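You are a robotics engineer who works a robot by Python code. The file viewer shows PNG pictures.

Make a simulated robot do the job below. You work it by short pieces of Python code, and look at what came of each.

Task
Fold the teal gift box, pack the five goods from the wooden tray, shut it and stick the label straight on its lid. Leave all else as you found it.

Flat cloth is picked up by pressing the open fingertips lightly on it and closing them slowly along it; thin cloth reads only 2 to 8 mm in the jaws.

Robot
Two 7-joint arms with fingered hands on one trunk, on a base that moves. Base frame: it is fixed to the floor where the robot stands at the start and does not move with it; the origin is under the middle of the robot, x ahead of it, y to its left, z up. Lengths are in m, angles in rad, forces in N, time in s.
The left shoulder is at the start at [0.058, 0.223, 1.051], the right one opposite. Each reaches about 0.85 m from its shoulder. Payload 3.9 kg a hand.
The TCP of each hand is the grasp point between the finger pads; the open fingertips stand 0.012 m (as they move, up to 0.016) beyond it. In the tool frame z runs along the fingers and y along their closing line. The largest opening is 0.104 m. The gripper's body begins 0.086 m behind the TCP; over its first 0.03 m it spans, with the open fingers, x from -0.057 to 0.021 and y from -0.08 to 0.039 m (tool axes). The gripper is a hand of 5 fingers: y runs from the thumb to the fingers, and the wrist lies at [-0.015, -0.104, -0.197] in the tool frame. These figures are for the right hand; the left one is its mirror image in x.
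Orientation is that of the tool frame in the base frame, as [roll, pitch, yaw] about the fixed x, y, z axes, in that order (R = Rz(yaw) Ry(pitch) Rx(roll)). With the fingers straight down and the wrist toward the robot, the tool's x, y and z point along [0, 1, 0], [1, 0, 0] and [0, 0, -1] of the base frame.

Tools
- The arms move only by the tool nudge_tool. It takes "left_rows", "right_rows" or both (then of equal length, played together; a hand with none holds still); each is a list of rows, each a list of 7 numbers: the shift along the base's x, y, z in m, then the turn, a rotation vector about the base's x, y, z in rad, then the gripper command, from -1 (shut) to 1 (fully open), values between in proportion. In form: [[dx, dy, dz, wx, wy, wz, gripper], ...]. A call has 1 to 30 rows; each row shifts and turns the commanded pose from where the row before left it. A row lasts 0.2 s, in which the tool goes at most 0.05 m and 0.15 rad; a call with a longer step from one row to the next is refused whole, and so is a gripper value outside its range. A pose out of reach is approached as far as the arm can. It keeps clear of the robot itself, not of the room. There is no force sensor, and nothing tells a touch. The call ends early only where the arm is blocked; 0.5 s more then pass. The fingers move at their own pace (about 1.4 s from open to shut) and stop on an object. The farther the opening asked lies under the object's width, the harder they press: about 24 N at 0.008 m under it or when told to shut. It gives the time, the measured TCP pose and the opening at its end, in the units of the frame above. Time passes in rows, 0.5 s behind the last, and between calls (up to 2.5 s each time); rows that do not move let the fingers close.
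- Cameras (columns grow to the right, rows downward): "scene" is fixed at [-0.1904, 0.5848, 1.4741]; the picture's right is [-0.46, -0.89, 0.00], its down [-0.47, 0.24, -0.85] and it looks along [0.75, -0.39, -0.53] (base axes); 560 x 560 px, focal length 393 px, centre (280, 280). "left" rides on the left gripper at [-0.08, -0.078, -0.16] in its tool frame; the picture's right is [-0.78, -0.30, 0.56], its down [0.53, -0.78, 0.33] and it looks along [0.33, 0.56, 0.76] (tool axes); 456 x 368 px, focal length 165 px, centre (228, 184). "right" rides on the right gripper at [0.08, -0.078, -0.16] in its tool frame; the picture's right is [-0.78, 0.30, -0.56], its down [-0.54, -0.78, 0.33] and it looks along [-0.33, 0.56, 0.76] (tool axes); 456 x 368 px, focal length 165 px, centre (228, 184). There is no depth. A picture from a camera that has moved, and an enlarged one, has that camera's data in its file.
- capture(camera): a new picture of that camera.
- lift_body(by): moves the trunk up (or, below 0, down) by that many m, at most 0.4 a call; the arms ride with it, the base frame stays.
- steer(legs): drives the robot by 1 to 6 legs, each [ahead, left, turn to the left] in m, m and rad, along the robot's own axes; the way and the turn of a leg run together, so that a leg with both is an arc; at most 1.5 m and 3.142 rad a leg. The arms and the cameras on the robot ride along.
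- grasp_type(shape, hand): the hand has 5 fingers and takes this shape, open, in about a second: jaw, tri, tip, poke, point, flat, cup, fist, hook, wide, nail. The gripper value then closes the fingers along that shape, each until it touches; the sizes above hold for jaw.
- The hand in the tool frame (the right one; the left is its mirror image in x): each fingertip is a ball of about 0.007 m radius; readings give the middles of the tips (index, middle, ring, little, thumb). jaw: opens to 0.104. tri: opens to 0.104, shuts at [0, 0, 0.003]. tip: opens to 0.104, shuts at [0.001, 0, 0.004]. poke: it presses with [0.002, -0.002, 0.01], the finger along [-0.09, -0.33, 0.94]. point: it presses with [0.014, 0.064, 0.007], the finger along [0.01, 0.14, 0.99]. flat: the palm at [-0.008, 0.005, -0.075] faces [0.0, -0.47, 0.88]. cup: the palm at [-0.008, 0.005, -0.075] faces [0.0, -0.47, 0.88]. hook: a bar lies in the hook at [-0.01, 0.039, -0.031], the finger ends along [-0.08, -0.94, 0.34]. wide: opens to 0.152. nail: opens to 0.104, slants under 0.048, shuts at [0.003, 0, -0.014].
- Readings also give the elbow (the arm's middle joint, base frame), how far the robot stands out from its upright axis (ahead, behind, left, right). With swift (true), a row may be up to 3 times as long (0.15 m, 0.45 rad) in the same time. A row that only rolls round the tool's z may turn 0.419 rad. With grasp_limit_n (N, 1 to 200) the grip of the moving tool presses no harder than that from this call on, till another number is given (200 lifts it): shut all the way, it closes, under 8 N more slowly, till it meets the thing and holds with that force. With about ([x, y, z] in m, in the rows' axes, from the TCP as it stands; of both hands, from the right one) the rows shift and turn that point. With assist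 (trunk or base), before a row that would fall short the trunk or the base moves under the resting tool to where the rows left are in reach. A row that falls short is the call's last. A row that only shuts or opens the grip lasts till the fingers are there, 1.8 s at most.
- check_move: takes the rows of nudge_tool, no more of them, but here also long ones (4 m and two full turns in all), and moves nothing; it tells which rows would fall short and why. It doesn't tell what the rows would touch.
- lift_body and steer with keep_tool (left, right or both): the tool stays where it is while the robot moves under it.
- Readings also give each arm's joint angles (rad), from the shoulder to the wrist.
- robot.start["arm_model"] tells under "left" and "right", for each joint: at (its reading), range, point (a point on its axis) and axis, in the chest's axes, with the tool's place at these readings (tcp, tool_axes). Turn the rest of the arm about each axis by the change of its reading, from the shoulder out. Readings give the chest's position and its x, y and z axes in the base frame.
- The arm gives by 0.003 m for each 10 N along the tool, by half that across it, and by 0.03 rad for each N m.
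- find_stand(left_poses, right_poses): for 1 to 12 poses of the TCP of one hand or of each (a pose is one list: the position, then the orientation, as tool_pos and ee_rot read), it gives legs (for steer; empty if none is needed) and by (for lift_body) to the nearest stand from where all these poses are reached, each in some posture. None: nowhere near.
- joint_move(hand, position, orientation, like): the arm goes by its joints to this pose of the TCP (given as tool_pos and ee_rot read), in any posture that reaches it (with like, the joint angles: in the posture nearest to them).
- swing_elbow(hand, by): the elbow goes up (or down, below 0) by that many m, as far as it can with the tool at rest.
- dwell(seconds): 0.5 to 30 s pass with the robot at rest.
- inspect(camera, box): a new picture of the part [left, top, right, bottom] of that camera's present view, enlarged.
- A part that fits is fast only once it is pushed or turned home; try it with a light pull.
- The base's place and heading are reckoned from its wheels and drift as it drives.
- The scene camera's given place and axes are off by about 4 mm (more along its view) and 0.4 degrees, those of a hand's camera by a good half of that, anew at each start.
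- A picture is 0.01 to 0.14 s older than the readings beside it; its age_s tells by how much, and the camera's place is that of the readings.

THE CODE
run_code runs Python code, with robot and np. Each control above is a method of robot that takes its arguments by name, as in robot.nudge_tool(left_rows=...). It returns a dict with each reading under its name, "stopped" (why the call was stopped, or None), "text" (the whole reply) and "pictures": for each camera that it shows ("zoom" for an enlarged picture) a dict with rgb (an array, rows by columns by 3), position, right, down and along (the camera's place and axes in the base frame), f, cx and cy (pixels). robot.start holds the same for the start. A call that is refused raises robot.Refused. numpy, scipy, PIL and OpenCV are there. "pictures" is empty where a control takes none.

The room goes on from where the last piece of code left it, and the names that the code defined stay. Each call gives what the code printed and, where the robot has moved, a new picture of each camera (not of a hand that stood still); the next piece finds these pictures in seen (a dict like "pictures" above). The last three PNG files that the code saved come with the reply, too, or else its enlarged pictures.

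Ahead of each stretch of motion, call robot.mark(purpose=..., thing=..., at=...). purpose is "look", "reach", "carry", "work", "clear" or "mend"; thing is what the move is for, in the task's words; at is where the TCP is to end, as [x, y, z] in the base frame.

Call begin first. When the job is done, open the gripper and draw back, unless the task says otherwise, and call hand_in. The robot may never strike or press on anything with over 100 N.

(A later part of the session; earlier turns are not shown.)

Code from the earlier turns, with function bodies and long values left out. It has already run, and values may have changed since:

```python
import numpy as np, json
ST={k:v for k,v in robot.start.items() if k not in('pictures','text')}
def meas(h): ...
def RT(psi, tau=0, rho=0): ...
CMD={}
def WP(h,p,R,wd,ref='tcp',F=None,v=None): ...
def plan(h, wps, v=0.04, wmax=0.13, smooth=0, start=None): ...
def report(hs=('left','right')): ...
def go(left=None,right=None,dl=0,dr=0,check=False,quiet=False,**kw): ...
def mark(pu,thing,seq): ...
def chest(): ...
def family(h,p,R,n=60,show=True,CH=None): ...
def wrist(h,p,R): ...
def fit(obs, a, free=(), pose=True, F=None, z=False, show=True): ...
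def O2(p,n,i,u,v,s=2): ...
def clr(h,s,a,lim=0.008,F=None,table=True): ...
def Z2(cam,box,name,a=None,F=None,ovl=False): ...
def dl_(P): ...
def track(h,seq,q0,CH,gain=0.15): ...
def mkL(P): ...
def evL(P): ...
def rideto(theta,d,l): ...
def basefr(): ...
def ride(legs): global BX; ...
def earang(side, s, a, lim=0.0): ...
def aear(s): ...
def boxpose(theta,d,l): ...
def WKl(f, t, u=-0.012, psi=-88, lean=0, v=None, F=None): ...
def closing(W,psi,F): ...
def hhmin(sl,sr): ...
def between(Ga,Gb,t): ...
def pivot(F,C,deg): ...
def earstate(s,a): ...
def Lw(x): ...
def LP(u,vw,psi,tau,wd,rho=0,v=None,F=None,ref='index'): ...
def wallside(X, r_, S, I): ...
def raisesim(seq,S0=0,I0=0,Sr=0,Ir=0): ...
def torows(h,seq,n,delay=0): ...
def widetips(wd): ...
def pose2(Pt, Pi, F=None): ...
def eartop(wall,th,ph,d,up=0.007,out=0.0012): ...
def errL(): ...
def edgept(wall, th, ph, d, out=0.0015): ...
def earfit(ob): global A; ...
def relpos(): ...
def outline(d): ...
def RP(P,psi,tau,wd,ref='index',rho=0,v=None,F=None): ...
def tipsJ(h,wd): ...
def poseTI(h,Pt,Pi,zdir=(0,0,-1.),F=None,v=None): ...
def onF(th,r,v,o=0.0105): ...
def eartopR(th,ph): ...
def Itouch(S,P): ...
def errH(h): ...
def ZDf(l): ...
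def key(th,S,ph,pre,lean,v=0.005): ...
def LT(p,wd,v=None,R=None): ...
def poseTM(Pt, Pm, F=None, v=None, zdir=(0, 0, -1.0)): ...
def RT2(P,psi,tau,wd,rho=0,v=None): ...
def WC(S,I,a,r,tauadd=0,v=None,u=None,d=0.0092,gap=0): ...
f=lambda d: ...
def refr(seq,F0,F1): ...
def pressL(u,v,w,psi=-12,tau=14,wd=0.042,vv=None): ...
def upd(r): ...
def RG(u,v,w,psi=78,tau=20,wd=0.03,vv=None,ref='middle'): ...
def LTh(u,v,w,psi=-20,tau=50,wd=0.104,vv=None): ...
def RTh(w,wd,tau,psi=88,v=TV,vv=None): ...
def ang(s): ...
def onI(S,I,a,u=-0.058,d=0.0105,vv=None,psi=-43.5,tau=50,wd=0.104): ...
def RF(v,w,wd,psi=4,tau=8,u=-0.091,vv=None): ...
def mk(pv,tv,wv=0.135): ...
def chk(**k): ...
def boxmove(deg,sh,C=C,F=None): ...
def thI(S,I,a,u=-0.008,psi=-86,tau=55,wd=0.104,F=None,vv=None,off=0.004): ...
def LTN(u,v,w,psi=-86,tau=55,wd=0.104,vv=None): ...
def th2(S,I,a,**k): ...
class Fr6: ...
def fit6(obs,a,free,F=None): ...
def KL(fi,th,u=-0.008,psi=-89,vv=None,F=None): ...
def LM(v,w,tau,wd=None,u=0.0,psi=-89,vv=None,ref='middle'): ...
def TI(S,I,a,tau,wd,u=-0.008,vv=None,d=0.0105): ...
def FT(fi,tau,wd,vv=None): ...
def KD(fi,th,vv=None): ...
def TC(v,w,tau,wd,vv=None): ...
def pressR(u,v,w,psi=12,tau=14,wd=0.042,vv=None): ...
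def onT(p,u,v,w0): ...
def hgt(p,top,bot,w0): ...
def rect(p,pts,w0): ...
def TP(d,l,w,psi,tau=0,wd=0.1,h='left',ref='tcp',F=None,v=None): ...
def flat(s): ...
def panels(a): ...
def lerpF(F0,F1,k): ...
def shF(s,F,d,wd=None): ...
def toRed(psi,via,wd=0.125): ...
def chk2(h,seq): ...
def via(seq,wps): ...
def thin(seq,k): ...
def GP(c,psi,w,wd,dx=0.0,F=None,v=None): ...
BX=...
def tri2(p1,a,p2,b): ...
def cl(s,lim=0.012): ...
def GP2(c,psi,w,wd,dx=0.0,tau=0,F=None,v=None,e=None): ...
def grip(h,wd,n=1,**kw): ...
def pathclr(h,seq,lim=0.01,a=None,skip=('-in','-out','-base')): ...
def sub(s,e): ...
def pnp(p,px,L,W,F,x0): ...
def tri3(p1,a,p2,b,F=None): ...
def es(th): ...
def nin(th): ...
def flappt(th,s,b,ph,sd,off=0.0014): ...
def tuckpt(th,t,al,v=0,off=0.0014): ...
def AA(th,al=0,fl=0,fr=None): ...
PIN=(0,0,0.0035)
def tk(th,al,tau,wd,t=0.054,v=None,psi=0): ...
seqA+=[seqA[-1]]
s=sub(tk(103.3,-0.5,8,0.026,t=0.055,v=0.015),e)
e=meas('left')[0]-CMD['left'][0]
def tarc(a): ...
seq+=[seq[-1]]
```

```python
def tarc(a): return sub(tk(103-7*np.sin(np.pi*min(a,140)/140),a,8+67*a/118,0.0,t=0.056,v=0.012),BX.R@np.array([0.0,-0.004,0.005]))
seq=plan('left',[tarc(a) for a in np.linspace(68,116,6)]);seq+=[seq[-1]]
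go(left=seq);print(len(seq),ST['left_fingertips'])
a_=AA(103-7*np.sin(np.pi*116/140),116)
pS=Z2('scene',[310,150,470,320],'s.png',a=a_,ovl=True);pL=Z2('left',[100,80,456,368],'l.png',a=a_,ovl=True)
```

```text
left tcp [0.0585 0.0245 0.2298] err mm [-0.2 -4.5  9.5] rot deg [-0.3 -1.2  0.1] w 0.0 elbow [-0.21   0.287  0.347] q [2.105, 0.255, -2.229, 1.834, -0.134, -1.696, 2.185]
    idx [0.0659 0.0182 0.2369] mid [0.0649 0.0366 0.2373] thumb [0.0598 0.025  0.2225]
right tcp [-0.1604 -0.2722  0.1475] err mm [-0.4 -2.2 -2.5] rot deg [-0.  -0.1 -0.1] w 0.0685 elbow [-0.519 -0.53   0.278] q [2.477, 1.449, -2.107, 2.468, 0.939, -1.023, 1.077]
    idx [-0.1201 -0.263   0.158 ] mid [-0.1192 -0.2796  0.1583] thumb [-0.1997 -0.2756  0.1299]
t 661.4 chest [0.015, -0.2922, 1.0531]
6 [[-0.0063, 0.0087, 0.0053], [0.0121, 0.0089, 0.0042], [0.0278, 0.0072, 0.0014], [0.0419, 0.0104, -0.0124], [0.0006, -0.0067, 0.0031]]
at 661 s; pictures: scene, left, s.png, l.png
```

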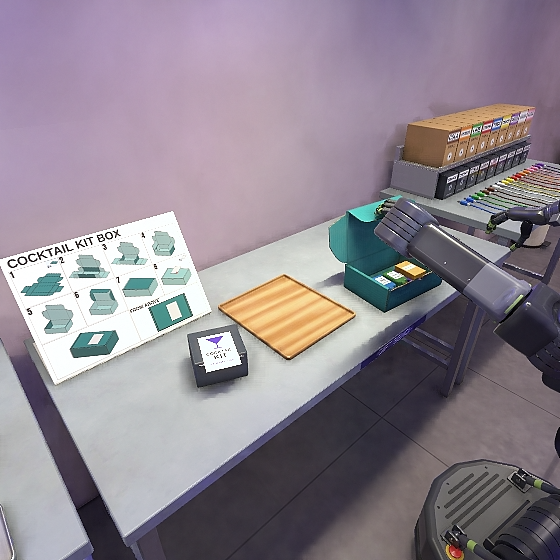

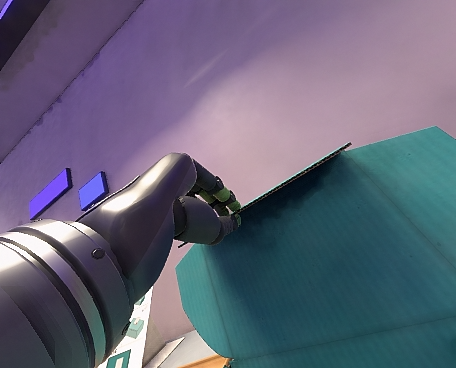

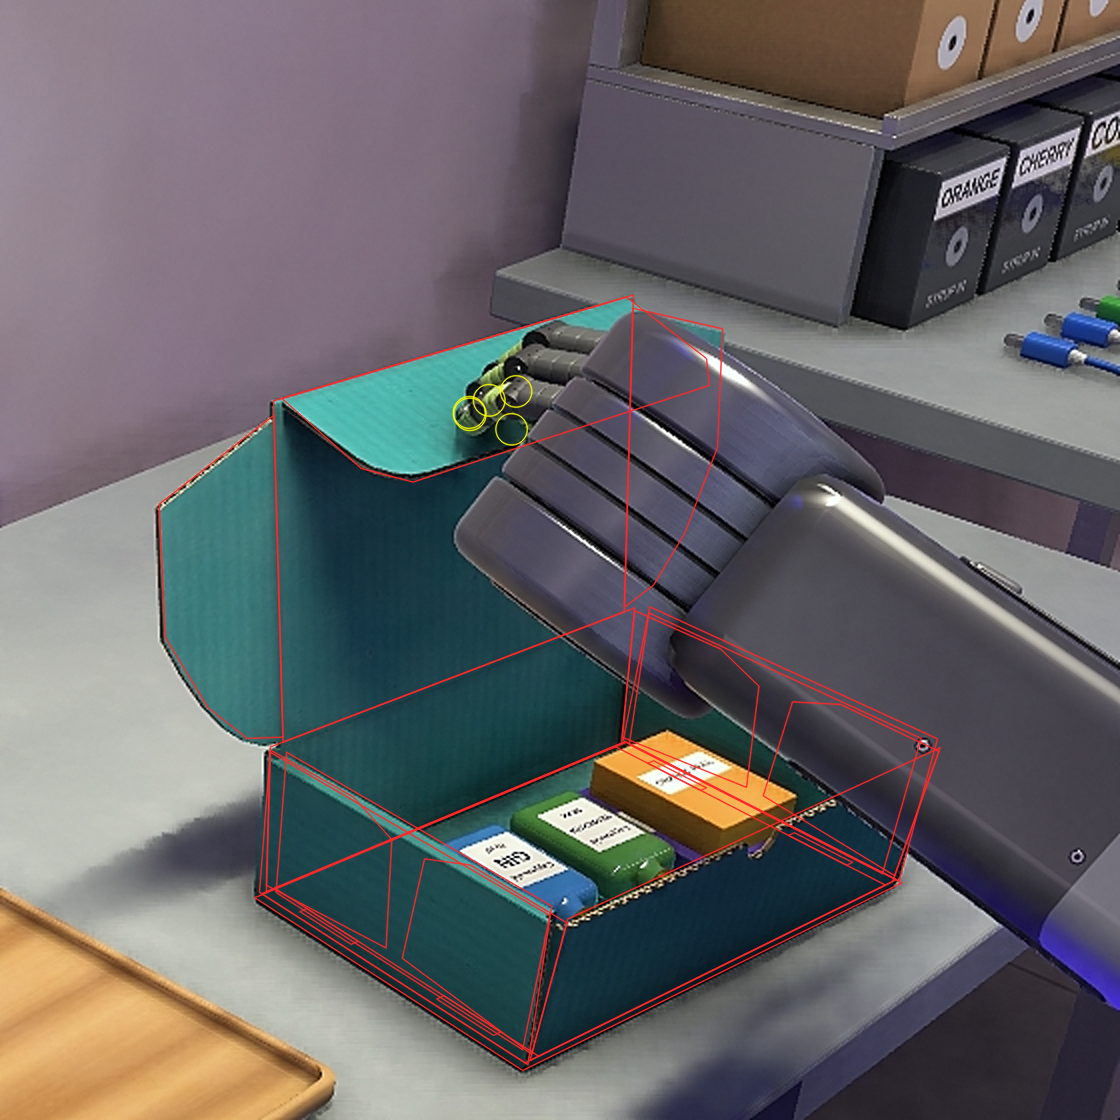

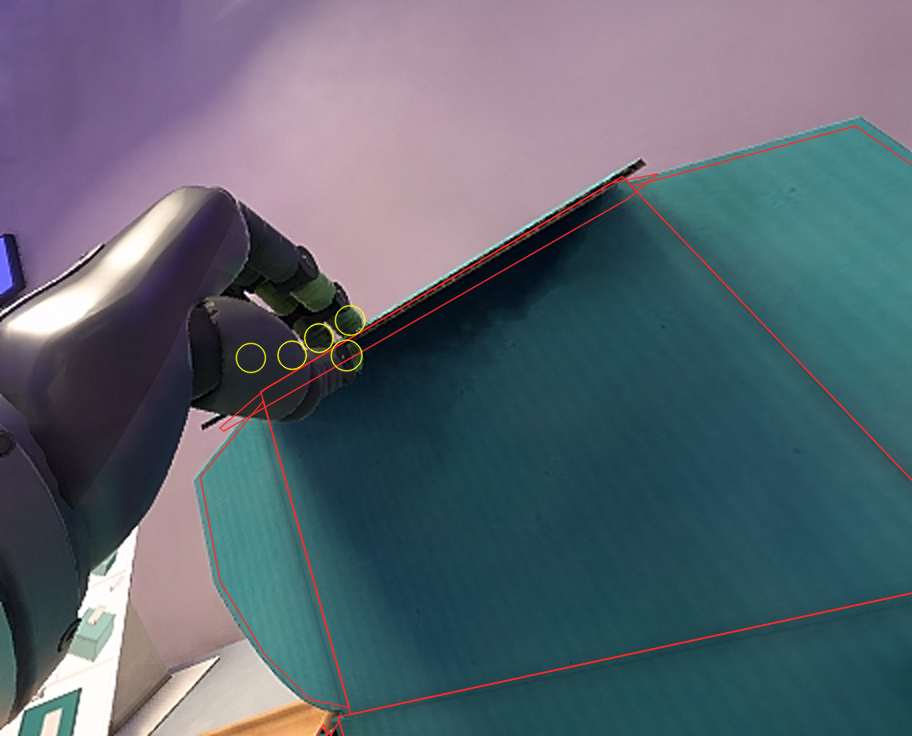

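```python
SD={'left':1,'right':-1}
def fl(h,th,ph,psi,wd,s=0.108,b=0.052,pitch=15,back=0.0,v=None,F=None):
    sd=SD[h];R=RT(sd*psi,0,-sd*(90-pitch))
    return WP(h,flappt(th,s,b,ph,sd)-back*R[:,2],R,wd,PIN,F=F,v=v)
eT=BX.R@np.array([0.0,-0.004,0.005])
r1=tarc(122)
r2=sub(tk(101,95,68,0.012,t=0.058,v=0.02),eT);r3=sub(tk(101,70,62,0.03,t=0.066,v=0.02),eT)
r4=WP('left',[0.02,0.06,0.265],RT(0,55,-8),0.04,v=0.035)
r5=WP('left',[0.02,0.19,0.235],RT(12,25,-48),0.05,v=0.045)
r6=fl('left',102,0,18,0.05,back=0.075,v=0.04);r7=fl('left',102,0,18,0.05,back=0.035,v=0.025)
sL=plan('left',[r1,r2,r3,r4,r5,r6,r7],smooth=0);sL+=[sL[-1]]
q1=WP('right',[-0.02,-0.28,0.185],RT(-8,10,45),0.06,v=0.045)
q2=fl('right',102,0,18,0.05,back=0.075,v=0.04);q3=fl('right',102,0,18,0.05,back=0.035,v=0.025)
sR=plan('right',[q1,q2,q3],smooth=1);sR+=[sR[-1]]
print(len(sL),len(sR),pathclr('left',sL[6:],0.02,AA(102,55)),pathclr('right',sR,0.02,AA(102,55)))
print(chk(left=sL),'|',chk(right=sR))
def foldw(h,wd=0.003):
    W=[fl(h,102,0,18,0.05,v=0.02)]
    W+=[fl(h,102-4*p/100,p,18+47*p/100,wd,v=0.015) for p in np.linspace(10,100,10)]
    W+=[fl(h,t,100,65,wd,v=0.015) for t in np.linspace(92,52,6)]
    return W
fL_,fR_=foldw('left'),foldw('right')
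print(chk(left=sL+plan('left',fL_,start=sL[-1])),'|',chk(right=sR+plan('right',fR_,start=sR[-1])))
st=[(102,0)]+[(102-4*p/100,p) for p in np.linspace(10,100,10)]+[(t,100) for t in np.linspace(92,52,6)]
for i in [1,5,8,10,13,15,16]:
    t,p=st[i];print(round(t),round(p),{k:v for k,v in clr('left',fL_[i],AA(t,55,p),0.012,table=False).items() if not k.endswith('fL') or v<-1},hhmin(fL_[i],fR_[i]),np.round(BX.b(wrist('left',*fL_[i][:2])),3))
```

```text
19 13 {} {}
every row is in reach | every row is in reach
every row is in reach | right hand would fall short: row 11, 12, 13, 14, 15, 16 (row 11: joint 3, 5 at its end (1 is at the shoulder); short by 0.026 m and 0.209 rad; another posture of the arm 
102 10 {'index-fL': -2} (np.float64(0.32), np.str_('thumb'), np.str_('thumb')) [-0.068  0.312  0.224]
100 50 {'index-fL': -2} (np.float64(0.281), np.str_('thumb'), np.str_('thumb')) [-0.139  0.232  0.23 ]
99 80 {'index-fL': -2} (np.float64(0.226), np.str_('thumb'), np.str_('thumb')) [-0.166  0.154  0.231]
98 100 {'thumb-fL': -2, 'index-fL': -3} (np.float64(0.119), np.str_('wrist'), np.str_('wrist')) [-0.169  0.1    0.231]
76 100 {'thumb-fL': -2, 'index-fL': -3} (np.float64(0.119), np.str_('wrist'), np.str_('wrist')) [-0.209  0.1    0.209]
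60 100 {'thumb-fL': -2, 'index-fL': -3} (np.float64(0.119), np.str_('wrist'), np.str_('wrist')) [-0.232  0.1    0.184]
52 100 {'little-eFL': 9, 'thumb-fL': -2, 'index-fL': -3, 'little-SL': 7, 'little-IL': 8} (np.float64(0.119), np.str_('wrist'), np.str_('wrist')) [-0.24  0.1   0.17]
at 661 s; pictures: scene
```

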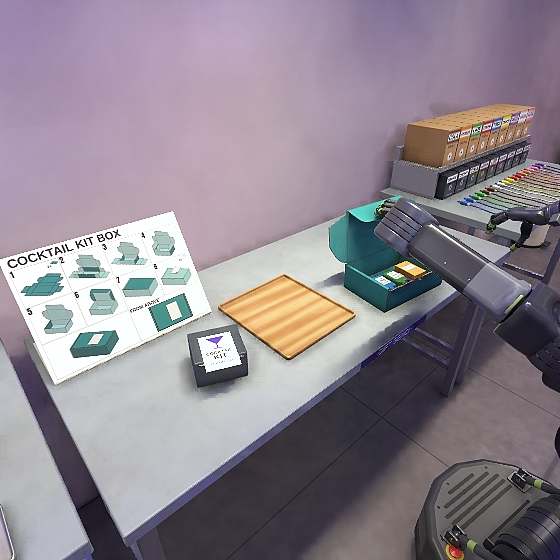

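```python
import types
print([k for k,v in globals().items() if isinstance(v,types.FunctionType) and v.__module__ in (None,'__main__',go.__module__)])
r=go(right=sR+plan('right',fR_,start=sR[-1]),check=True)
```

```text
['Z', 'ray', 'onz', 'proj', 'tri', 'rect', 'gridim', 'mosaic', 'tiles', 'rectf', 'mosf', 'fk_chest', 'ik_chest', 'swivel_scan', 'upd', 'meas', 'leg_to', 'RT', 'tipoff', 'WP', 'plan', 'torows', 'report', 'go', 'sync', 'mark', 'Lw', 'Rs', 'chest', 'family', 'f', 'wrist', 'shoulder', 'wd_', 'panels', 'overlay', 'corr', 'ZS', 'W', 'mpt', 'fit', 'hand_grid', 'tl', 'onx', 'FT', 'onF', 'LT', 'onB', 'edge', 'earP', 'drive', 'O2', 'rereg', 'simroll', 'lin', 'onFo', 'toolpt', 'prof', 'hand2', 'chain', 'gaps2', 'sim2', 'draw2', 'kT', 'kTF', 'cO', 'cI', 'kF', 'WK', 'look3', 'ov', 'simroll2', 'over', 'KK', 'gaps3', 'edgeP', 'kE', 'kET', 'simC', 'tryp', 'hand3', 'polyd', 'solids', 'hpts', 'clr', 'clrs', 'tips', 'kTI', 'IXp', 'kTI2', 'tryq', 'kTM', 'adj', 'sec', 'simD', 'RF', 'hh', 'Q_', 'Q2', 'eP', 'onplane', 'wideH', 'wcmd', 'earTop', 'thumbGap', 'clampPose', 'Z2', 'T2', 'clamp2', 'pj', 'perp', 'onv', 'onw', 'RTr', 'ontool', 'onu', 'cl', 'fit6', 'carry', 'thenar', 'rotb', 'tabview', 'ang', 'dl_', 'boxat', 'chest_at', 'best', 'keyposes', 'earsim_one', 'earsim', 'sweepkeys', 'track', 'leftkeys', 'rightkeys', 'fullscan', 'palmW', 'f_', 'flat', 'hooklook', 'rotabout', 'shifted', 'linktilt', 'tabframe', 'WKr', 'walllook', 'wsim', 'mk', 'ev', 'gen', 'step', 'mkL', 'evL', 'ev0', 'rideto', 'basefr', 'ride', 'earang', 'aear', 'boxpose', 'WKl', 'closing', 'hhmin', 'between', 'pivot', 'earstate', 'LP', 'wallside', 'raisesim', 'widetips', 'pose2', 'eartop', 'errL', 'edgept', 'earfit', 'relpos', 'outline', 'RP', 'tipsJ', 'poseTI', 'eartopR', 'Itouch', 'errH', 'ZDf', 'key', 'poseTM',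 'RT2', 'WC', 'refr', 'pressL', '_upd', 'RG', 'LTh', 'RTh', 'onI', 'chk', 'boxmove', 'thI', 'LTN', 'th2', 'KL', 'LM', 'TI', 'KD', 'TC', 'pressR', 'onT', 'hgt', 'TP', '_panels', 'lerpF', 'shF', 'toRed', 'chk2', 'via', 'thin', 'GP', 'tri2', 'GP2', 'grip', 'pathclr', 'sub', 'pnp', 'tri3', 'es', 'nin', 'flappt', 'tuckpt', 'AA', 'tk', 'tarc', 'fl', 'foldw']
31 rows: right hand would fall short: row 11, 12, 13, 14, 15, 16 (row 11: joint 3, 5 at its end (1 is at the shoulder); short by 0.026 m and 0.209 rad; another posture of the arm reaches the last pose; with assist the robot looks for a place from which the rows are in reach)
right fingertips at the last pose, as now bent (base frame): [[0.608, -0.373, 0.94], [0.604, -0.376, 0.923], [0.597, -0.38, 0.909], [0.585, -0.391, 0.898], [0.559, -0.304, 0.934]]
at 661 s; pictures: scene
```

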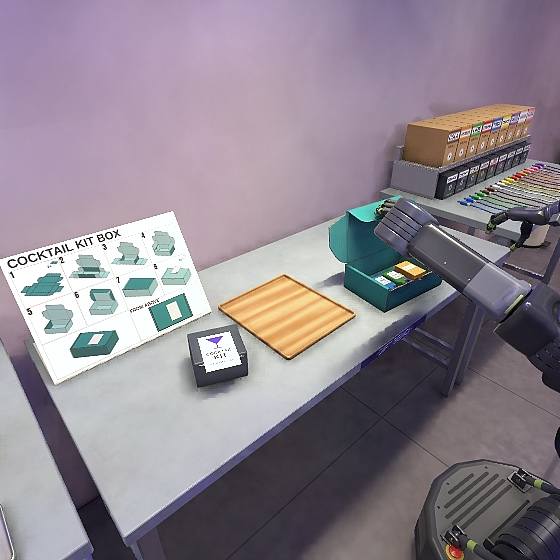

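```python
CH=chest()
for h,sq,ff in (('left',sL,fL_),('right',sR,fR_)):
    full=sq+plan(h,ff,start=sq[-1])
    Q,E,M,EL=track(h,full,ST[h+'_joint angles'],CH)
    print(h)
    for i in range(0,len(full),2): print(i,np.round(Q[i],2).tolist(),round(E[i],3),np.round(BX.b(EL[i]),2).tolist())
for i in (0,10,16):
    print('fam',i);o=family('right',*fR_[i][:2],n=30,show=False)
    for q,e_,m_ in o[::3]:
        if q[1]<1.9: print(np.round(q,2).tolist(),np.round(e_,2).tolist(),round(m_,2))
```

```text
left
0 [2.05, 0.29, -2.17, 1.83, -0.19, -1.67, 2.13] 0.0 [-0.21, 0.3, 0.33]
2 [2.06, 0.4, -1.91, 1.87, 0.01, -1.51, 1.87] 0.0 [-0.22, 0.33, 0.33]
4 [1.96, 0.56, -1.66, 2.06, 0.14, -1.56, 1.77] 0.0 [-0.23, 0.38, 0.3]
6 [1.77, 0.72, -1.41, 2.12, 0.21, -1.47, 1.77] 0.0 [-0.25, 0.42, 0.26]
8 [1.57, 0.85, -1.14, 2.14, 0.35, -1.36, 1.78] 0.0 [-0.27, 0.46, 0.21]
10 [1.4, 0.96, -0.91, 2.12, 0.54, -1.23, 1.79] 0.0 [-0.31, 0.49, 0.19]
12 [1.23, 1.03, -0.74, 1.99, 0.76, -0.95, 1.72] 0.0 [-0.34, 0.5, 0.17]
14 [1.13, 1.03, -0.67, 1.76, 1.12, -0.67, 1.46] 0.0 [-0.34, 0.5, 0.15]
16 [1.09, 0.94, -0.63, 1.57, 1.44, -0.6, 1.16] 0.0 [-0.33, 0.49, 0.14]
18 [1.09, 0.88, -0.63, 1.56, 1.34, -0.6, 1.22] 0.0 [-0.32, 0.47, 0.13]
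20 [1.1, 0.79, -0.65, 1.55, 1.21, -0.6, 1.3] 0.0 [-0.3, 0.45, 0.12]
22 [1.07, 0.79, -0.62, 1.62, 1.06, -0.62, 1.45] 0.0 [-0.31, 0.45, 0.11]
24 [0.99, 0.77, -0.54, 1.76, 0.74, -0.73, 1.72] 0.0 [-0.31, 0.45, 0.09]
26 [0.89, 0.6, -0.45, 1.98, 0.27, -1.07, 1.99] 0.0 [-0.31, 0.4, 0.05]
28 [0.87, 0.35, -0.49, 2.05, -0.15, -1.39, 2.06] 0.0 [-0.3, 0.33, 0.02]
30 [0.84, 0.13, -0.51, 2.03, -0.48, -1.52, 2.03] 0.0 [-0.3, 0.26, 0.0]
32 [0.75, 0.11, -0.51, 2.11, -0.53, -1.52, 2.0] 0.0 [-0.32, 0.25, -0.02]
34 [0.66, 0.1, -0.52, 2.17, -0.59, -1.5, 2.01] 0.0 [-0.35, 0.25, -0.04]
36 [0.56, 0.11, -0.54, 2.21, -0.64, -1.46, 2.04] 0.0 [-0.38, 0.26, -0.05]
right
0 [2.39, 1.43, -2.02, 2.36, 1.04, -0.94, 1.08] 0.0 [-0.51, -0.53, 0.28]
2 [2.19, 1.38, -1.84, 2.15, 1.22, -0.79, 1.09] 0.0 [-0.49, -0.53, 0.28]
4 [1.99, 1.32, -1.67, 1.94, 1.43, -0.68, 1.05] 0.0 [-0.47, -0.52, 0.27]
6 [1.78, 1.21, -1.47, 1.74, 1.64, -0.58, 0.99] 0.0 [-0.43, -0.51, 0.25]
8 [1.54, 1.06, -1.24, 1.53, 1.83, -0.51, 0.89] 0.0 [-0.39, -0.49, 0.22]
10 [1.38, 0.89, -1.02, 1.38, 1.84, -0.49, 0.86] 0.0 [-0.35, -0.46, 0.18]
12 [1.31, 0.8, -0.9, 1.37, 1.67, -0.54, 0.95] 0.0 [-0.34, -0.44, 0.16]
14 [1.27, 0.71, -0.84, 1.37, 1.49, -0.55, 1.05] 0.0 [-0.32, -0.42, 0.14]
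16 [1.23, 0.72, -0.8, 1.45, 1.31, -0.55, 1.22] 0.0 [-0.33, -0.42, 0.13]
18 [1.16, 0.73, -0.74, 1.61, 0.92, -0.61, 1.6] 0.0 [-0.34, -0.43, 0.12]
20 [1.0, 0.59, -0.58, 1.86, 0.37, -0.95, 1.96] 0.0 [-0.34, -0.39, 0.07]
22 [0.94, 0.36, -0.56, 1.96, -0.04, -1.28, 2.08] 0.0 [-0.33, -0.32, 0.03]
24 [0.91, 0.17, -0.59, 1.96, -0.34, -1.45, 2.09] 0.0 [-0.32, -0.26, 0.02]
26 [0.82, 0.16, -0.58, 2.06, -0.4, -1.46, 2.06] 0.0 [-0.34, -0.26, -0.0]
28 [0.72, 0.15, -0.58, 2.12, -0.45, -1.45, 2.05] 0.0 [-0.37, -0.26, -0.02]
30 [0.62, 0.16, -0.58, 2.16, -0.5, -1.41, 2.06] 0.0 [-0.39, -0.26, -0.04]
fam 0
[1.03, 0.16, 0.08, 1.36, 0.93, -1.15, 0.75] [-0.29, -0.27, 0.05] 0.56
[1.03, 0.21, 0.01, 1.36, 0.98, -1.1, 0.78] [-0.3, -0.29, 0.05] 0.61
[1.13, -0.15, 0.51, 1.36, 0.6, -1.39, 0.49] [-0.27, -0.18, 0.07] 0.25
[1.13, 0.56, -0.51, 1.36, 1.31, -0.75, 0.98] [-0.32, -0.39, 0.1] 0.96
[1.25, -0.3, 0.79, 1.36, 0.38, -1.49, 0.3] [-0.26, -0.14, 0.11] 0.1
[1.36, -0.39, 1.01, 1.36, 0.22, -1.53, 0.16] [-0.25, -0.11, 0.14] 0.01
[1.68, 0.82, -1.54, 1.36, -1.03, 0.22, -2.32] [-0.32, -0.45, 0.23] 0.68
[1.91, 0.8, -1.93, 1.36, 0.12, 0.13, 3.0] [-0.32, -0.44, 0.28] 0.0
fam 10
[0.76, -0.19, -0.28, 1.93, 2.63, 1.26, -1.45] [-0.35, -0.15, -0.01] 0.21
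[0.73, -0.35, -0.17, 1.93, 2.58, 1.17, -1.6] [-0.36, -0.1, -0.0] 0.06
[0.72, -0.39, -0.14, 1.93, -0.58, -1.15, 1.5] [-0.36, -0.09, -0.0] 0.01
[0.72, -0.4, -0.13, 1.93, -0.58, -1.14, 1.49] [-0.36, -0.09, -0.0] 0.0
[0.85, 0.03, -0.45, 1.93, -0.42, -1.37, 1.93] [-0.33, -0.22, 0.0] 0.43
[1.38, 0.52, -1.19, 1.93, -0.0, -1.54, 2.68] [-0.28, -0.37, 0.15] 0.32
[2.03, 0.52, -1.97, 1.93, 0.33, -1.44, -3.0] [-0.27, -0.37, 0.32] 0.0
[2.03, 0.52, -1.97, 1.93, 0.33, -1.44, -3.0] [-0.27, -0.37, 0.32] 0.0
fam 16
[0.47, -0.14, -0.37, 2.16, -0.59, -1.22, 1.74] [-0.43, -0.16, -0.06] 0.26
[0.41, -0.31, -0.27, 2.16, 2.54, 1.11, -1.57] [-0.45, -0.11, -0.05] 0.09
[0.39, -0.39, -0.23, 2.16, -0.6, -1.06, 1.49] [-0.45, -0.08, -0.04] 0.02
[0.39, -0.4, -0.22, 2.16, -0.6, -1.05, 1.48] [-0.46, -0.08, -0.04] 0.0
[0.62, 0.15, -0.58, 2.16, -0.51, -1.4, 2.06] [-0.39, -0.25, -0.04] 0.35
[1.34, 0.62, -1.4, 2.16, -0.11, -1.68, 2.88] [-0.3, -0.39, 0.14] 0.12
[1.8, 0.58, -1.91, 2.16, 0.12, -1.68, -2.99] [-0.27, -0.39, 0.26] 0.01
[2.14, 0.41, -2.29, 2.16, -2.82, 1.6, 0.52] [-0.27, -0.34, 0.35] 0.04
at 661 s; pictures: none, as the robot has not moved
```

```python
def mkflap(p0,p1,psi0=18,psi1=65):
    out={}
    for h in ('left','right'):
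        pre=[fl(h,102,0,psi0,0.05,back=0.075,pitch=p0,v=0.04),fl(h,102,0,psi0,0.05,back=0.035,pitch=p0,v=0.025)]
        if h=='left':
            r5=WP('left',[0.02,0.19,0.25],RT(12,25,-(90-p0)*0.65),0.05,v=0.045)
            s1=plan(h,[r1,r2,r3,r4,r5]+pre)
        else:
            s1=plan(h,[WP('right',[-0.02,-0.28,0.2],RT(-8,10,(90-p0)*0.6),0.06,v=0.045)]+pre,smooth=1)
        s1+=[s1[-1]]
        W=[fl(h,102,0,psi0,0.05,pitch=p0,v=0.02)]
        W+=[fl(h,102-4*p/100,p,psi0+(psi1-psi0)*p/100,0.003,pitch=p0,v=0.015) for p in np.linspace(10,100,10)]
        W+=[fl(h,t,100,psi1,0.003,pitch=np.interp(t,[52,98],[p1,p0]),v=0.015) for t in np.linspace(92,52,6)]
        out[h]=(s1,W)
    return out
for p0 in (30,):
    o=mkflap(p0,18)
    for h in o: print(p0,h,len(o[h][0]),chk2(h,o[h][0]+plan(h,o[h][1],start=o[h][0][-1])))
    for i in [1,5,8,10,13,15,16]:
        t,p=st[i];s=o['left'][1][i];print(round(t),round(p),{k:v for k,v in clr('left',s,AA(t,52,p),0.012,table=False).items()},hhmin(s,o['right'][1][i])[0])
    print(pathclr('left',o['left'][0][6:],0.02,AA(102,55)),pathclr('right',o['right'][0],0.02,AA(102,55)))
```

```text
30 left 17 every row is in reach
30 right 12 every row is in reach
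102 10 {'thumb-fL': 0, 'index-fL': -1, 'ring-fL': 2, 'little-fL': 12, 'middle-fL': 0} 0.32
100 50 {'middle-fL': 2, 'thumb-fL': 0, 'ring-fL': 6, 'index-fL': -2} 0.28
99 80 {'middle-fL': 1, 'thumb-fL': -1, 'ring-fL': 8, 'index-fL': -3} 0.209
98 100 {'middle-fL': 1, 'thumb-fL': -2, 'ring-fL': 8, 'index-fL': -4} 0.105
76 100 {'middle-fL': 1, 'thumb-fL': -2, 'ring-fL': 9, 'index-fL': -4} 0.112
60 100 {'middle-fL': 1, 'thumb-fL': -2, 'ring-fL': 9, 'index-fL': -4} 0.116
52 100 {'little-eFL': 11, 'middle-fL': 1, 'thumb-fL': -1, 'ring-fL': 9, 'index-fL': -4, 'little-SL': 9, 'little-IL': 10} 0.117
{'index-fL': 17} {'index-fR': 17}
at 661 s; pictures: scene
```

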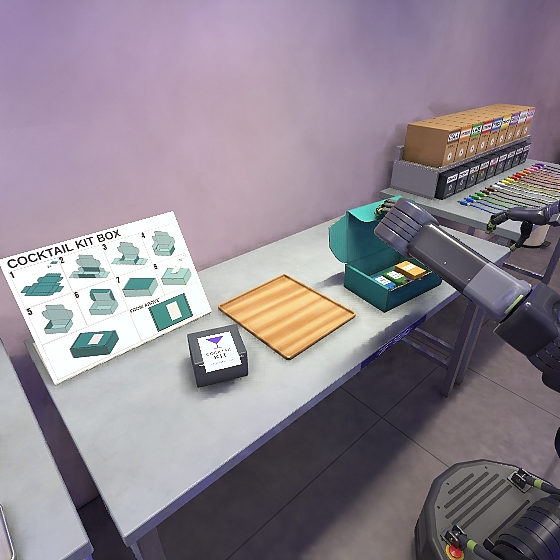

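```python
sL,WL=o['left'];sR,WR=o['right']
n1=len(plan('left',[r1,r2,r3]))
go(left=sL[:n1],quiet=True,grasp_limit_n=200)
mark('reach','side flaps of the lid',sL)
sL2=sL[n1:];n=max(len(sL2),len(sR))
go(left=sL2,right=sR,dl=n-len(sL2),dr=n-len(sR))
a_=AA(102,55)
pS=Z2('scene',[300,150,480,330],'s.png',a=a_,ovl=True);pL=Z2('left',[100,80,456,368],'l.png',a=a_,ovl=True);pR=Z2('right',[0,80,356,368],'r.png',a=a_,ovl=True)
```

```text
left tcp [0.1069 0.1969 0.204 ] err mm [ 3.6 -4.8  0.2] rot deg [-0.1 -0.1 -0.1] w 0.0491 elbow [-0.312  0.491  0.306] q [2.063, 0.983, -1.902, 1.548, 1.607, -0.358, 1.391]
    idx [0.1394 0.2012 0.2077] mid [0.1367 0.2083 0.1926] thumb [0.0761 0.1843 0.2022]
right tcp [ 0.1036 -0.2038  0.2035] err mm [ 0.4 -2.  -0.3] rot deg [-0.3 -0.1  0. ] w 0.0501 elbow [-0.339 -0.449  0.306] q [2.021, 0.836, -1.888, 1.365, 2.068, -0.365, 0.911]
    idx [ 0.1365 -0.2076  0.207 ] mid [ 0.134  -0.2159  0.192 ] thumb [ 0.0728 -0.1908  0.2012]
t 666.7 chest [0.016, -0.2912, 1.0559]
at 667 s; pictures: scene, right, left, s.png, l.png, r.png
```

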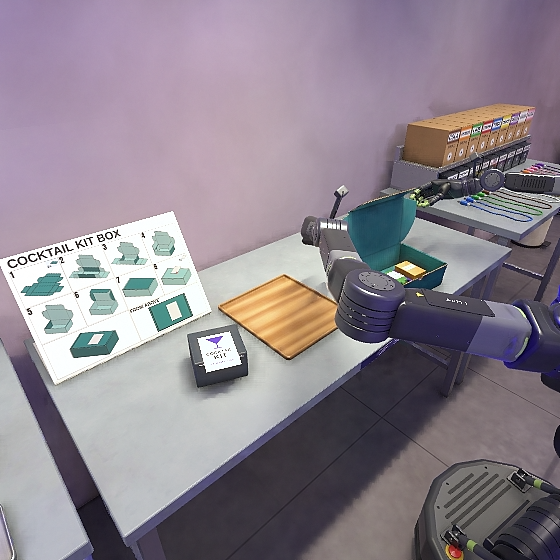

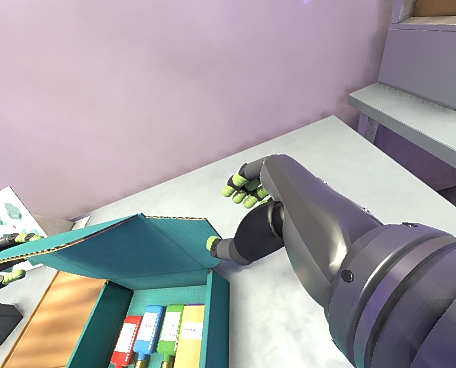

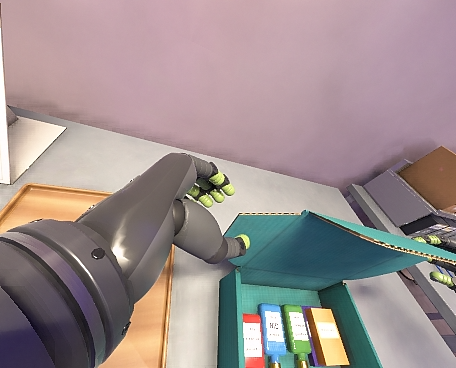

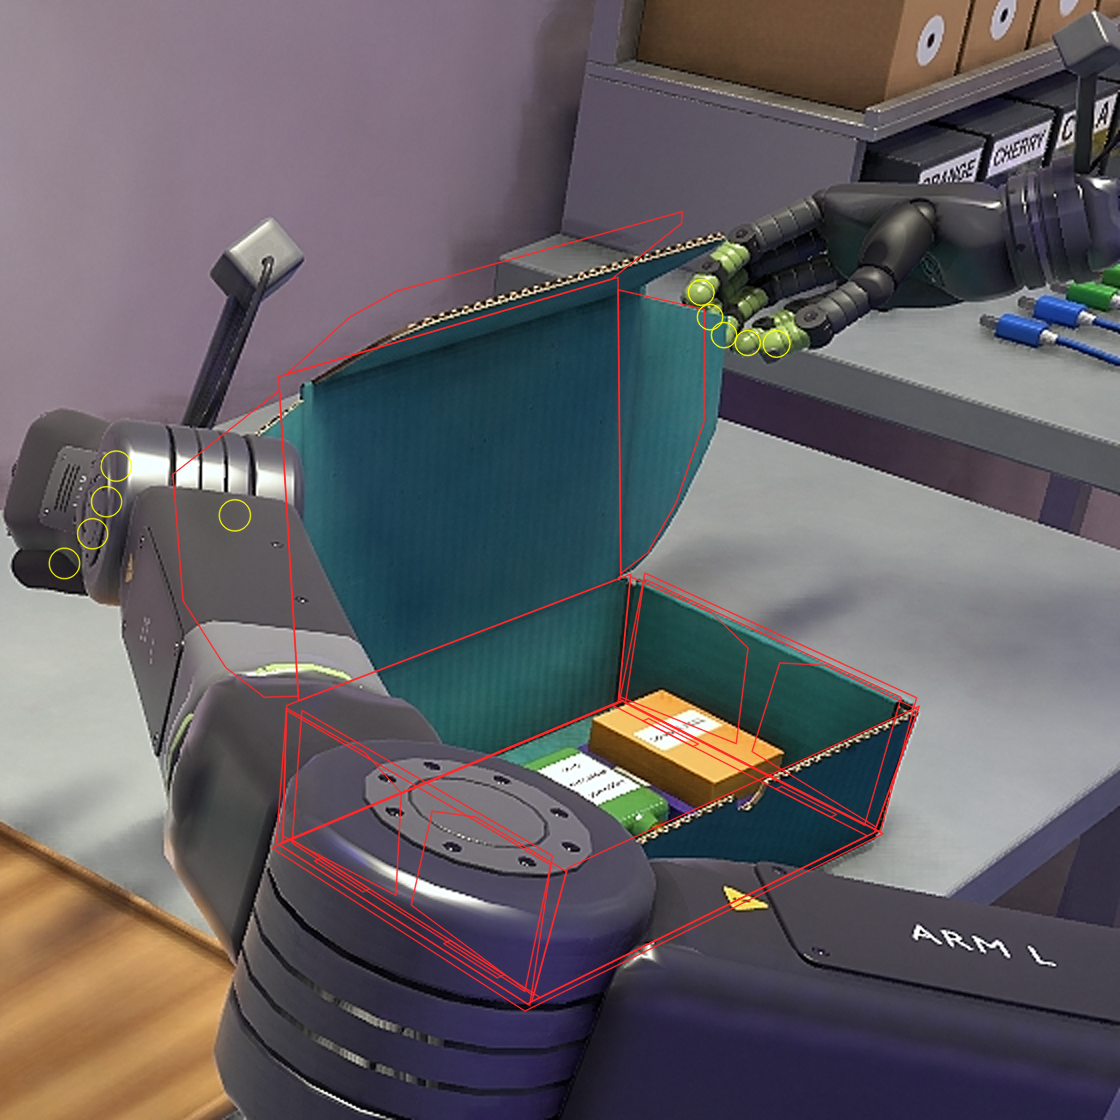

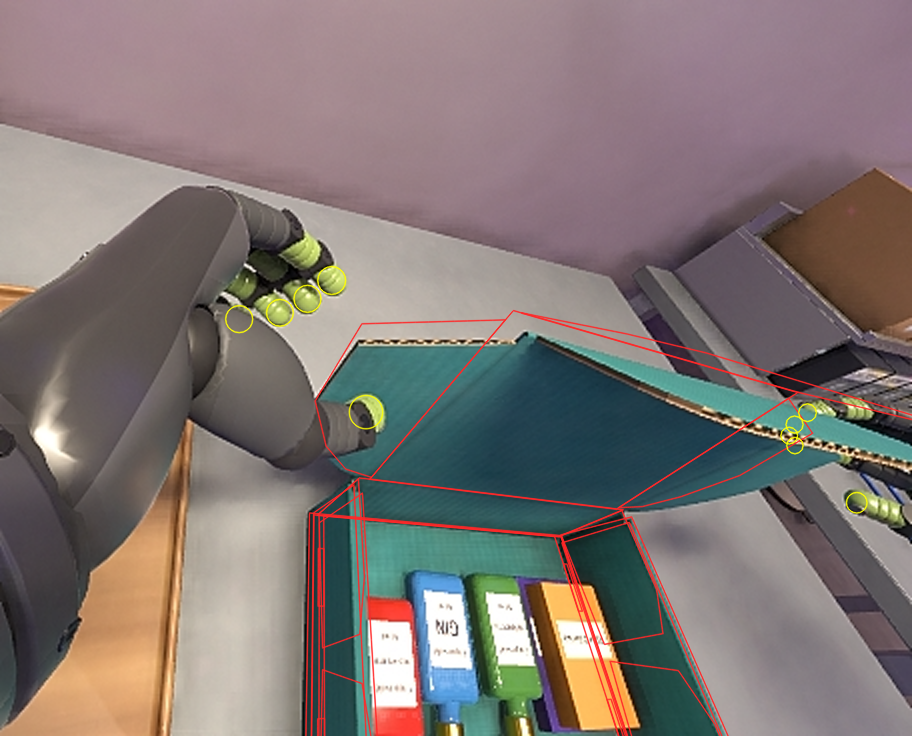

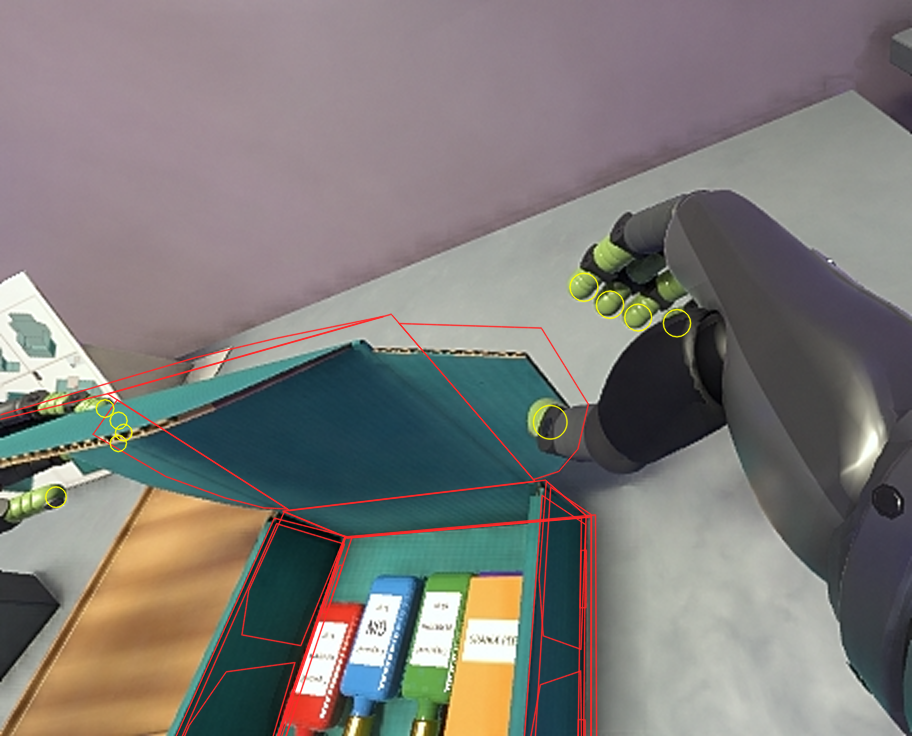

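```python
a_=AA(97,58)
G,b=fit([O2(pL,'fL',4,358,345),O2(pL,'lid',2,525,337),O2(pL,'in',3,561,538),O2(pL,'out',2,306,515)],a_,free=('lid',),pose=False)
G,b=fit([O2(pR,'fR',4,527,357),O2(pR,'lid',3,362,345),O2(pR,'in',2,343,537),O2(pR,'out',3,589,517)],a_,free=('lid',),pose=False)
G,b=fit([O2(pL,'fL',4,358,345),O2(pL,'lid',2,525,337),O2(pL,'in',3,561,538),O2(pL,'out',2,306,515),O2(pR,'fR',4,527,357),O2(pR,'lid',3,362,345),O2(pR,'in',2,343,537),O2(pR,'out',3,589,517)],a_,free=('lid',))
a_=AA(95-b['lid'],58)
pL=Z2('left',[180,170,330,291],'l.png',a=a_,ovl=True);pR=Z2('right',[126,170,276,291],'r.png',a=a_,ovl=True)
```

```text
shift [-0.  0.  0.] turn -0.0 heading 8.6 {'lid': np.float64(-1.3)} res mm [ 3.3 -0.2  1.2 -0.8 -6.7 -2.2  2.5 -1.9]
shift [-0.  0.  0.] turn 0.0 heading 8.6 {'lid': np.float64(0.9)} res mm [ 3.6  0.4  3.7  2.1  8.1  0.   4.8 -2. ]
shift [-0.0022  0.004   0.    ] turn -0.33 heading 8.27 {'lid': np.float64(-1.0)} res mm [ 0.4  0.5 -0.7  0.3 -8.3  1.  -0.9 -0.6  0.9  0.3  2.3  0.9  4.8  2.   1.5  1.6]
at 667 s; pictures: l.png, r.png
```

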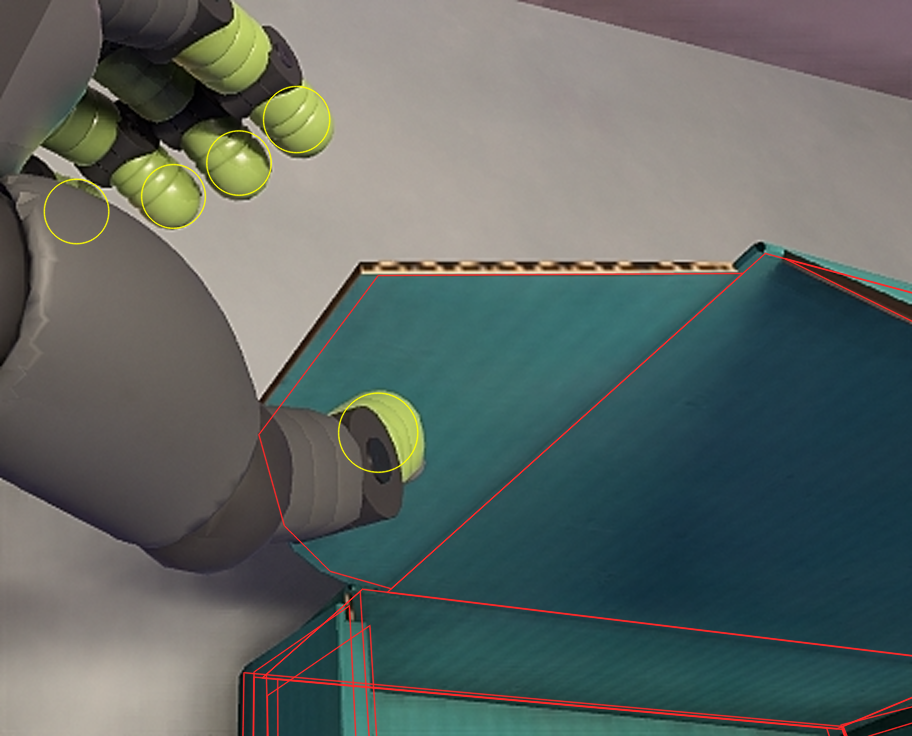

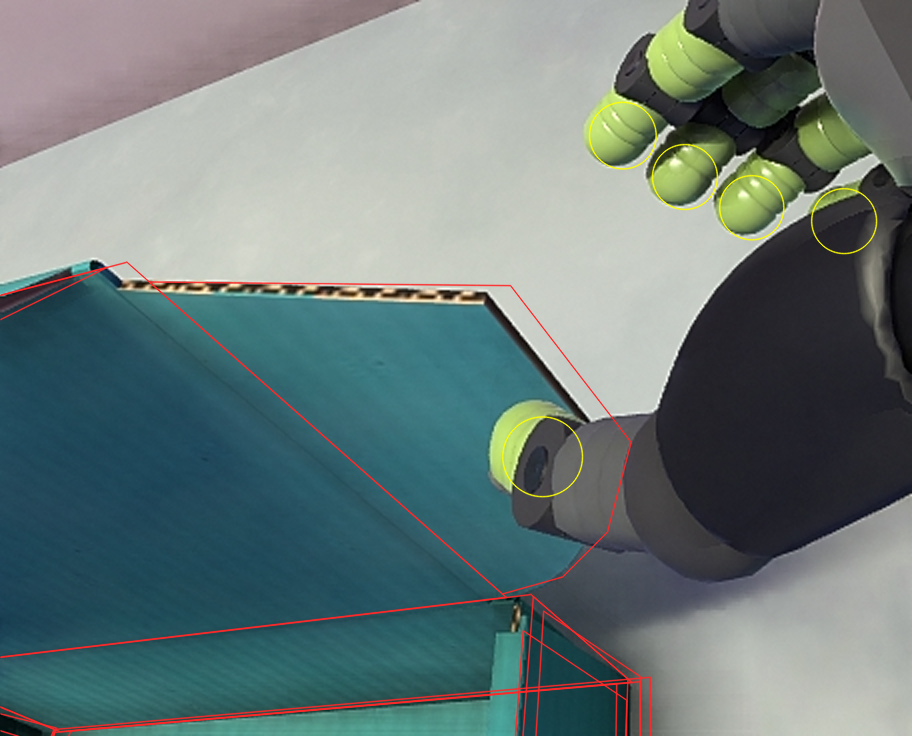

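```python
G,b=fit([O2(pL,'fL',4,362,273),O2(pL,'lid',2,762,253),O2(pL,'out',2,240,669),O2(pR,'fR',4,484,305),O2(pR,'lid',3,97,272),O2(pR,'out',3,638,678)],a_,free=('lid','fL','fR'))
BX=G;NB=G;TH0=95-b['lid'];print(TH0)
E={h:meas(h)[0]-CMD[h][0] for h in SD};print({h:np.round(BX.R.T@E[h]*1e3,1).tolist() for h in E})
S={h:plan(h,[sub(fl(h,TH0,0,18,0.034,pitch=30,b=0.051,v=0.015),E[h])]) for h in SD}
for h in S: S[h]+=[S[h][-1]]
print(pathclr('left',S['left'],0.02,AA(TH0,58)),pathclr('right',S['right'],0.02,AA(TH0,58)))
go(left=S['left'],right=S['right'],grasp_limit_n=10)
a_=AA(TH0,58)
pL=Z2('left',[180,170,330,291],'l.png',a=a_,ovl=True);pR=Z2('right',[126,170,276,291],'r.png',a=a_,ovl=True)
```

```text
shift [0.0005 0.0038 0.    ] turn -0.16 heading 8.44 {'lid': np.float64(-0.0), 'fL': np.float64(-0.7), 'fR': np.float64(1.5)} res mm [-0.1  0.  -1.4  0.8 -2.1 -0.1  1.3  0.3  1.9  0.8  0.7 -0.2]
95.03841039770165
{'left': [3.7, -4.8, 0.2], 'right': [0.4, -2.0, -0.3]}
{'middle-fL': 10, 'index-fL': 9, 'thumb-fL': 19, 'ring-fL': 12} {'thumb-fR': 16, 'middle-fR': 13, 'index-fR': 11, 'ring-fR': 12, 'little-fR': 18}
left tcp [0.0973 0.172  0.1877] err mm [ 1.3 -4.7 -0.5] rot deg [-0.1 -0.1  0.1] w 0.0351 elbow [-0.308  0.478  0.305] q [2.054, 0.962, -1.93, 1.606, 1.381, -0.328, 1.634]
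    idx [0.1225 0.1733 0.191 ] mid [0.1197 0.1809 0.177 ] thumb [0.074  0.1615 0.1869]
right tcp [ 0.1001 -0.1726  0.1887] err mm [ 0.8 -2.8 -0. ] rot deg [-0.3  0.  -0.2] w 0.0335 elbow [-0.325 -0.441  0.327] q [2.11, 0.766, -2.068, 1.443, 1.925, -0.222, 1.168]
    idx [ 0.1239 -0.1745  0.1917] mid [ 0.1228 -0.1821  0.1777] thumb [ 0.08   -0.1638  0.1866]
t 668.0 chest [0.0161, -0.2911, 1.0558]
at 668 s; pictures: scene, right, left, l.png, r.png
```

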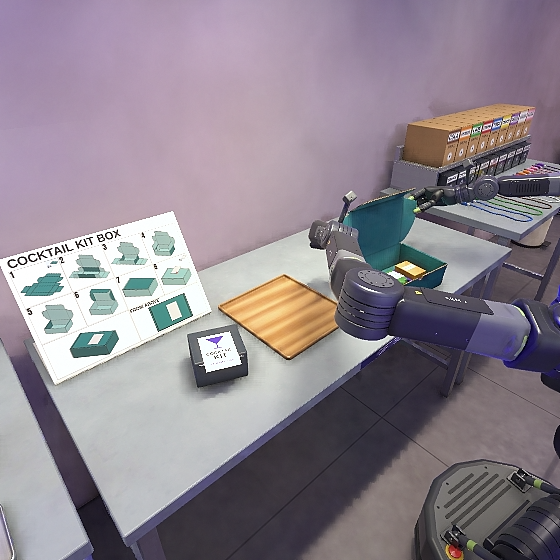

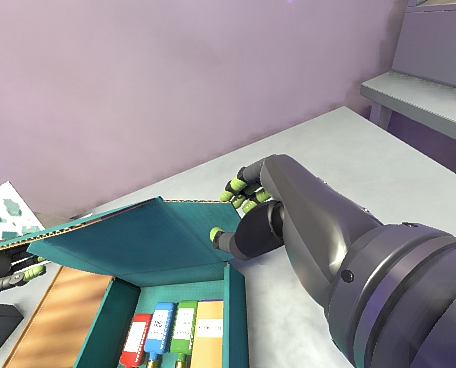

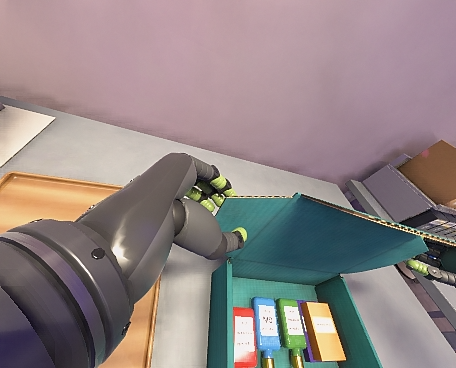

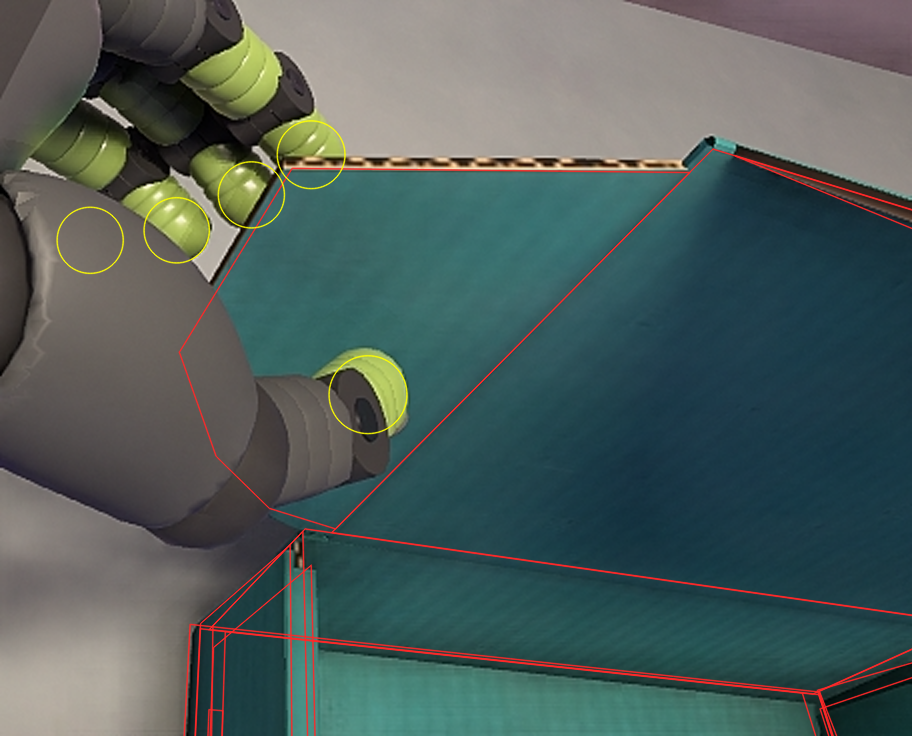

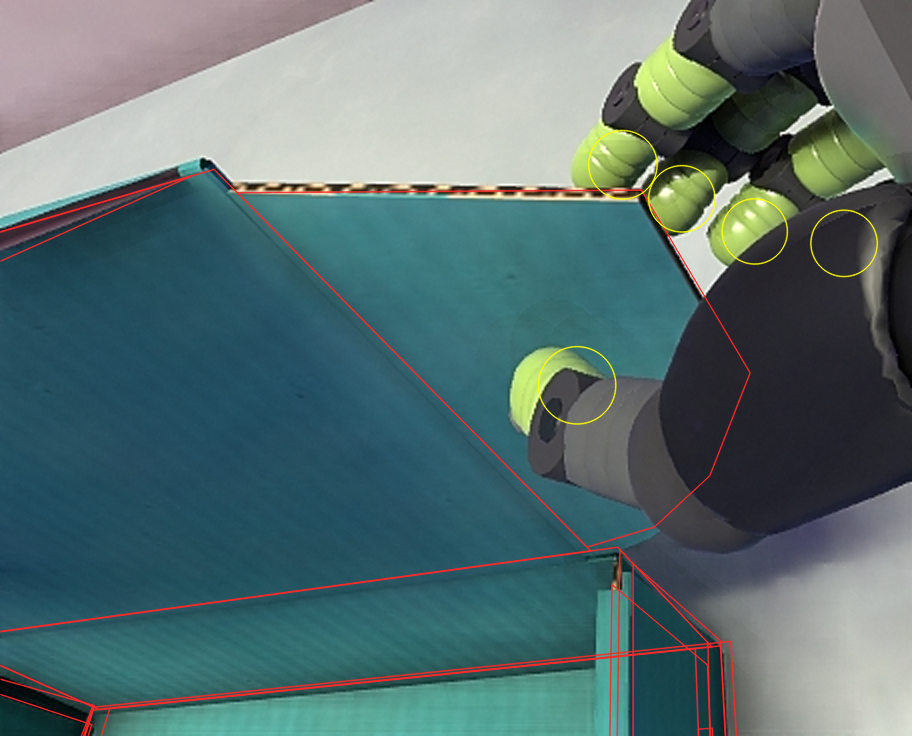

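```python
go(left=[(CMD['left'][0],CMD['left'][1],0.0)],right=[(CMD['right'][0],CMD['right'][1],0.0)],grasp_limit_n=10)
print(ST['left_fingertips'],ST['right_fingertips'])
pL=Z2('left',[180,170,330,291],'l.png',a=a_,ovl=True);pR=Z2('right',[126,170,276,291],'r.png',a=a_,ovl=True)
```

```text
left tcp [0.0973 0.172  0.1874] err mm [ 1.3 -4.7 -0.8] rot deg [ 0.   0.1 -0. ] w 0.0 elbow [-0.308  0.478  0.305] q [2.054, 0.962, -1.93, 1.606, 1.382, -0.328, 1.632]
    idx [0.1033 0.1661 0.1911] mid [0.1014 0.176  0.1767] thumb [0.0894 0.1664 0.1857]
right tcp [ 0.0996 -0.1724  0.189 ] err mm [ 0.4 -2.5  0.3] rot deg [-0.3 -0.1 -0.2] w 0.0013 elbow [-0.325 -0.441  0.327] q [2.108, 0.768, -2.065, 1.445, 1.925, -0.222, 1.164]
    idx [ 0.1044 -0.1683  0.1923] mid [ 0.1027 -0.1756  0.1771] thumb [ 0.0903 -0.1676  0.1884]
t 670.3 chest [0.016, -0.2909, 1.0559]
[[-0.007, 0.0039, 0.0046], [0.0105, 0.0052, 0.0032], [0.028, 0.0081, -0.0007], [0.0434, 0.0021, -0.013], [0.0, -0.0092, 0.0034]] [[0.0055, 0.0033, 0.003], [-0.0113, 0.0039, 0.0042], [-0.028, 0.0048, 0.0007], [-0.0415, 0.0014, -0.0121], [0.0003, -0.0103, 0.0017]]
at 670 s; pictures: scene, right, left, l.png, r.png
```

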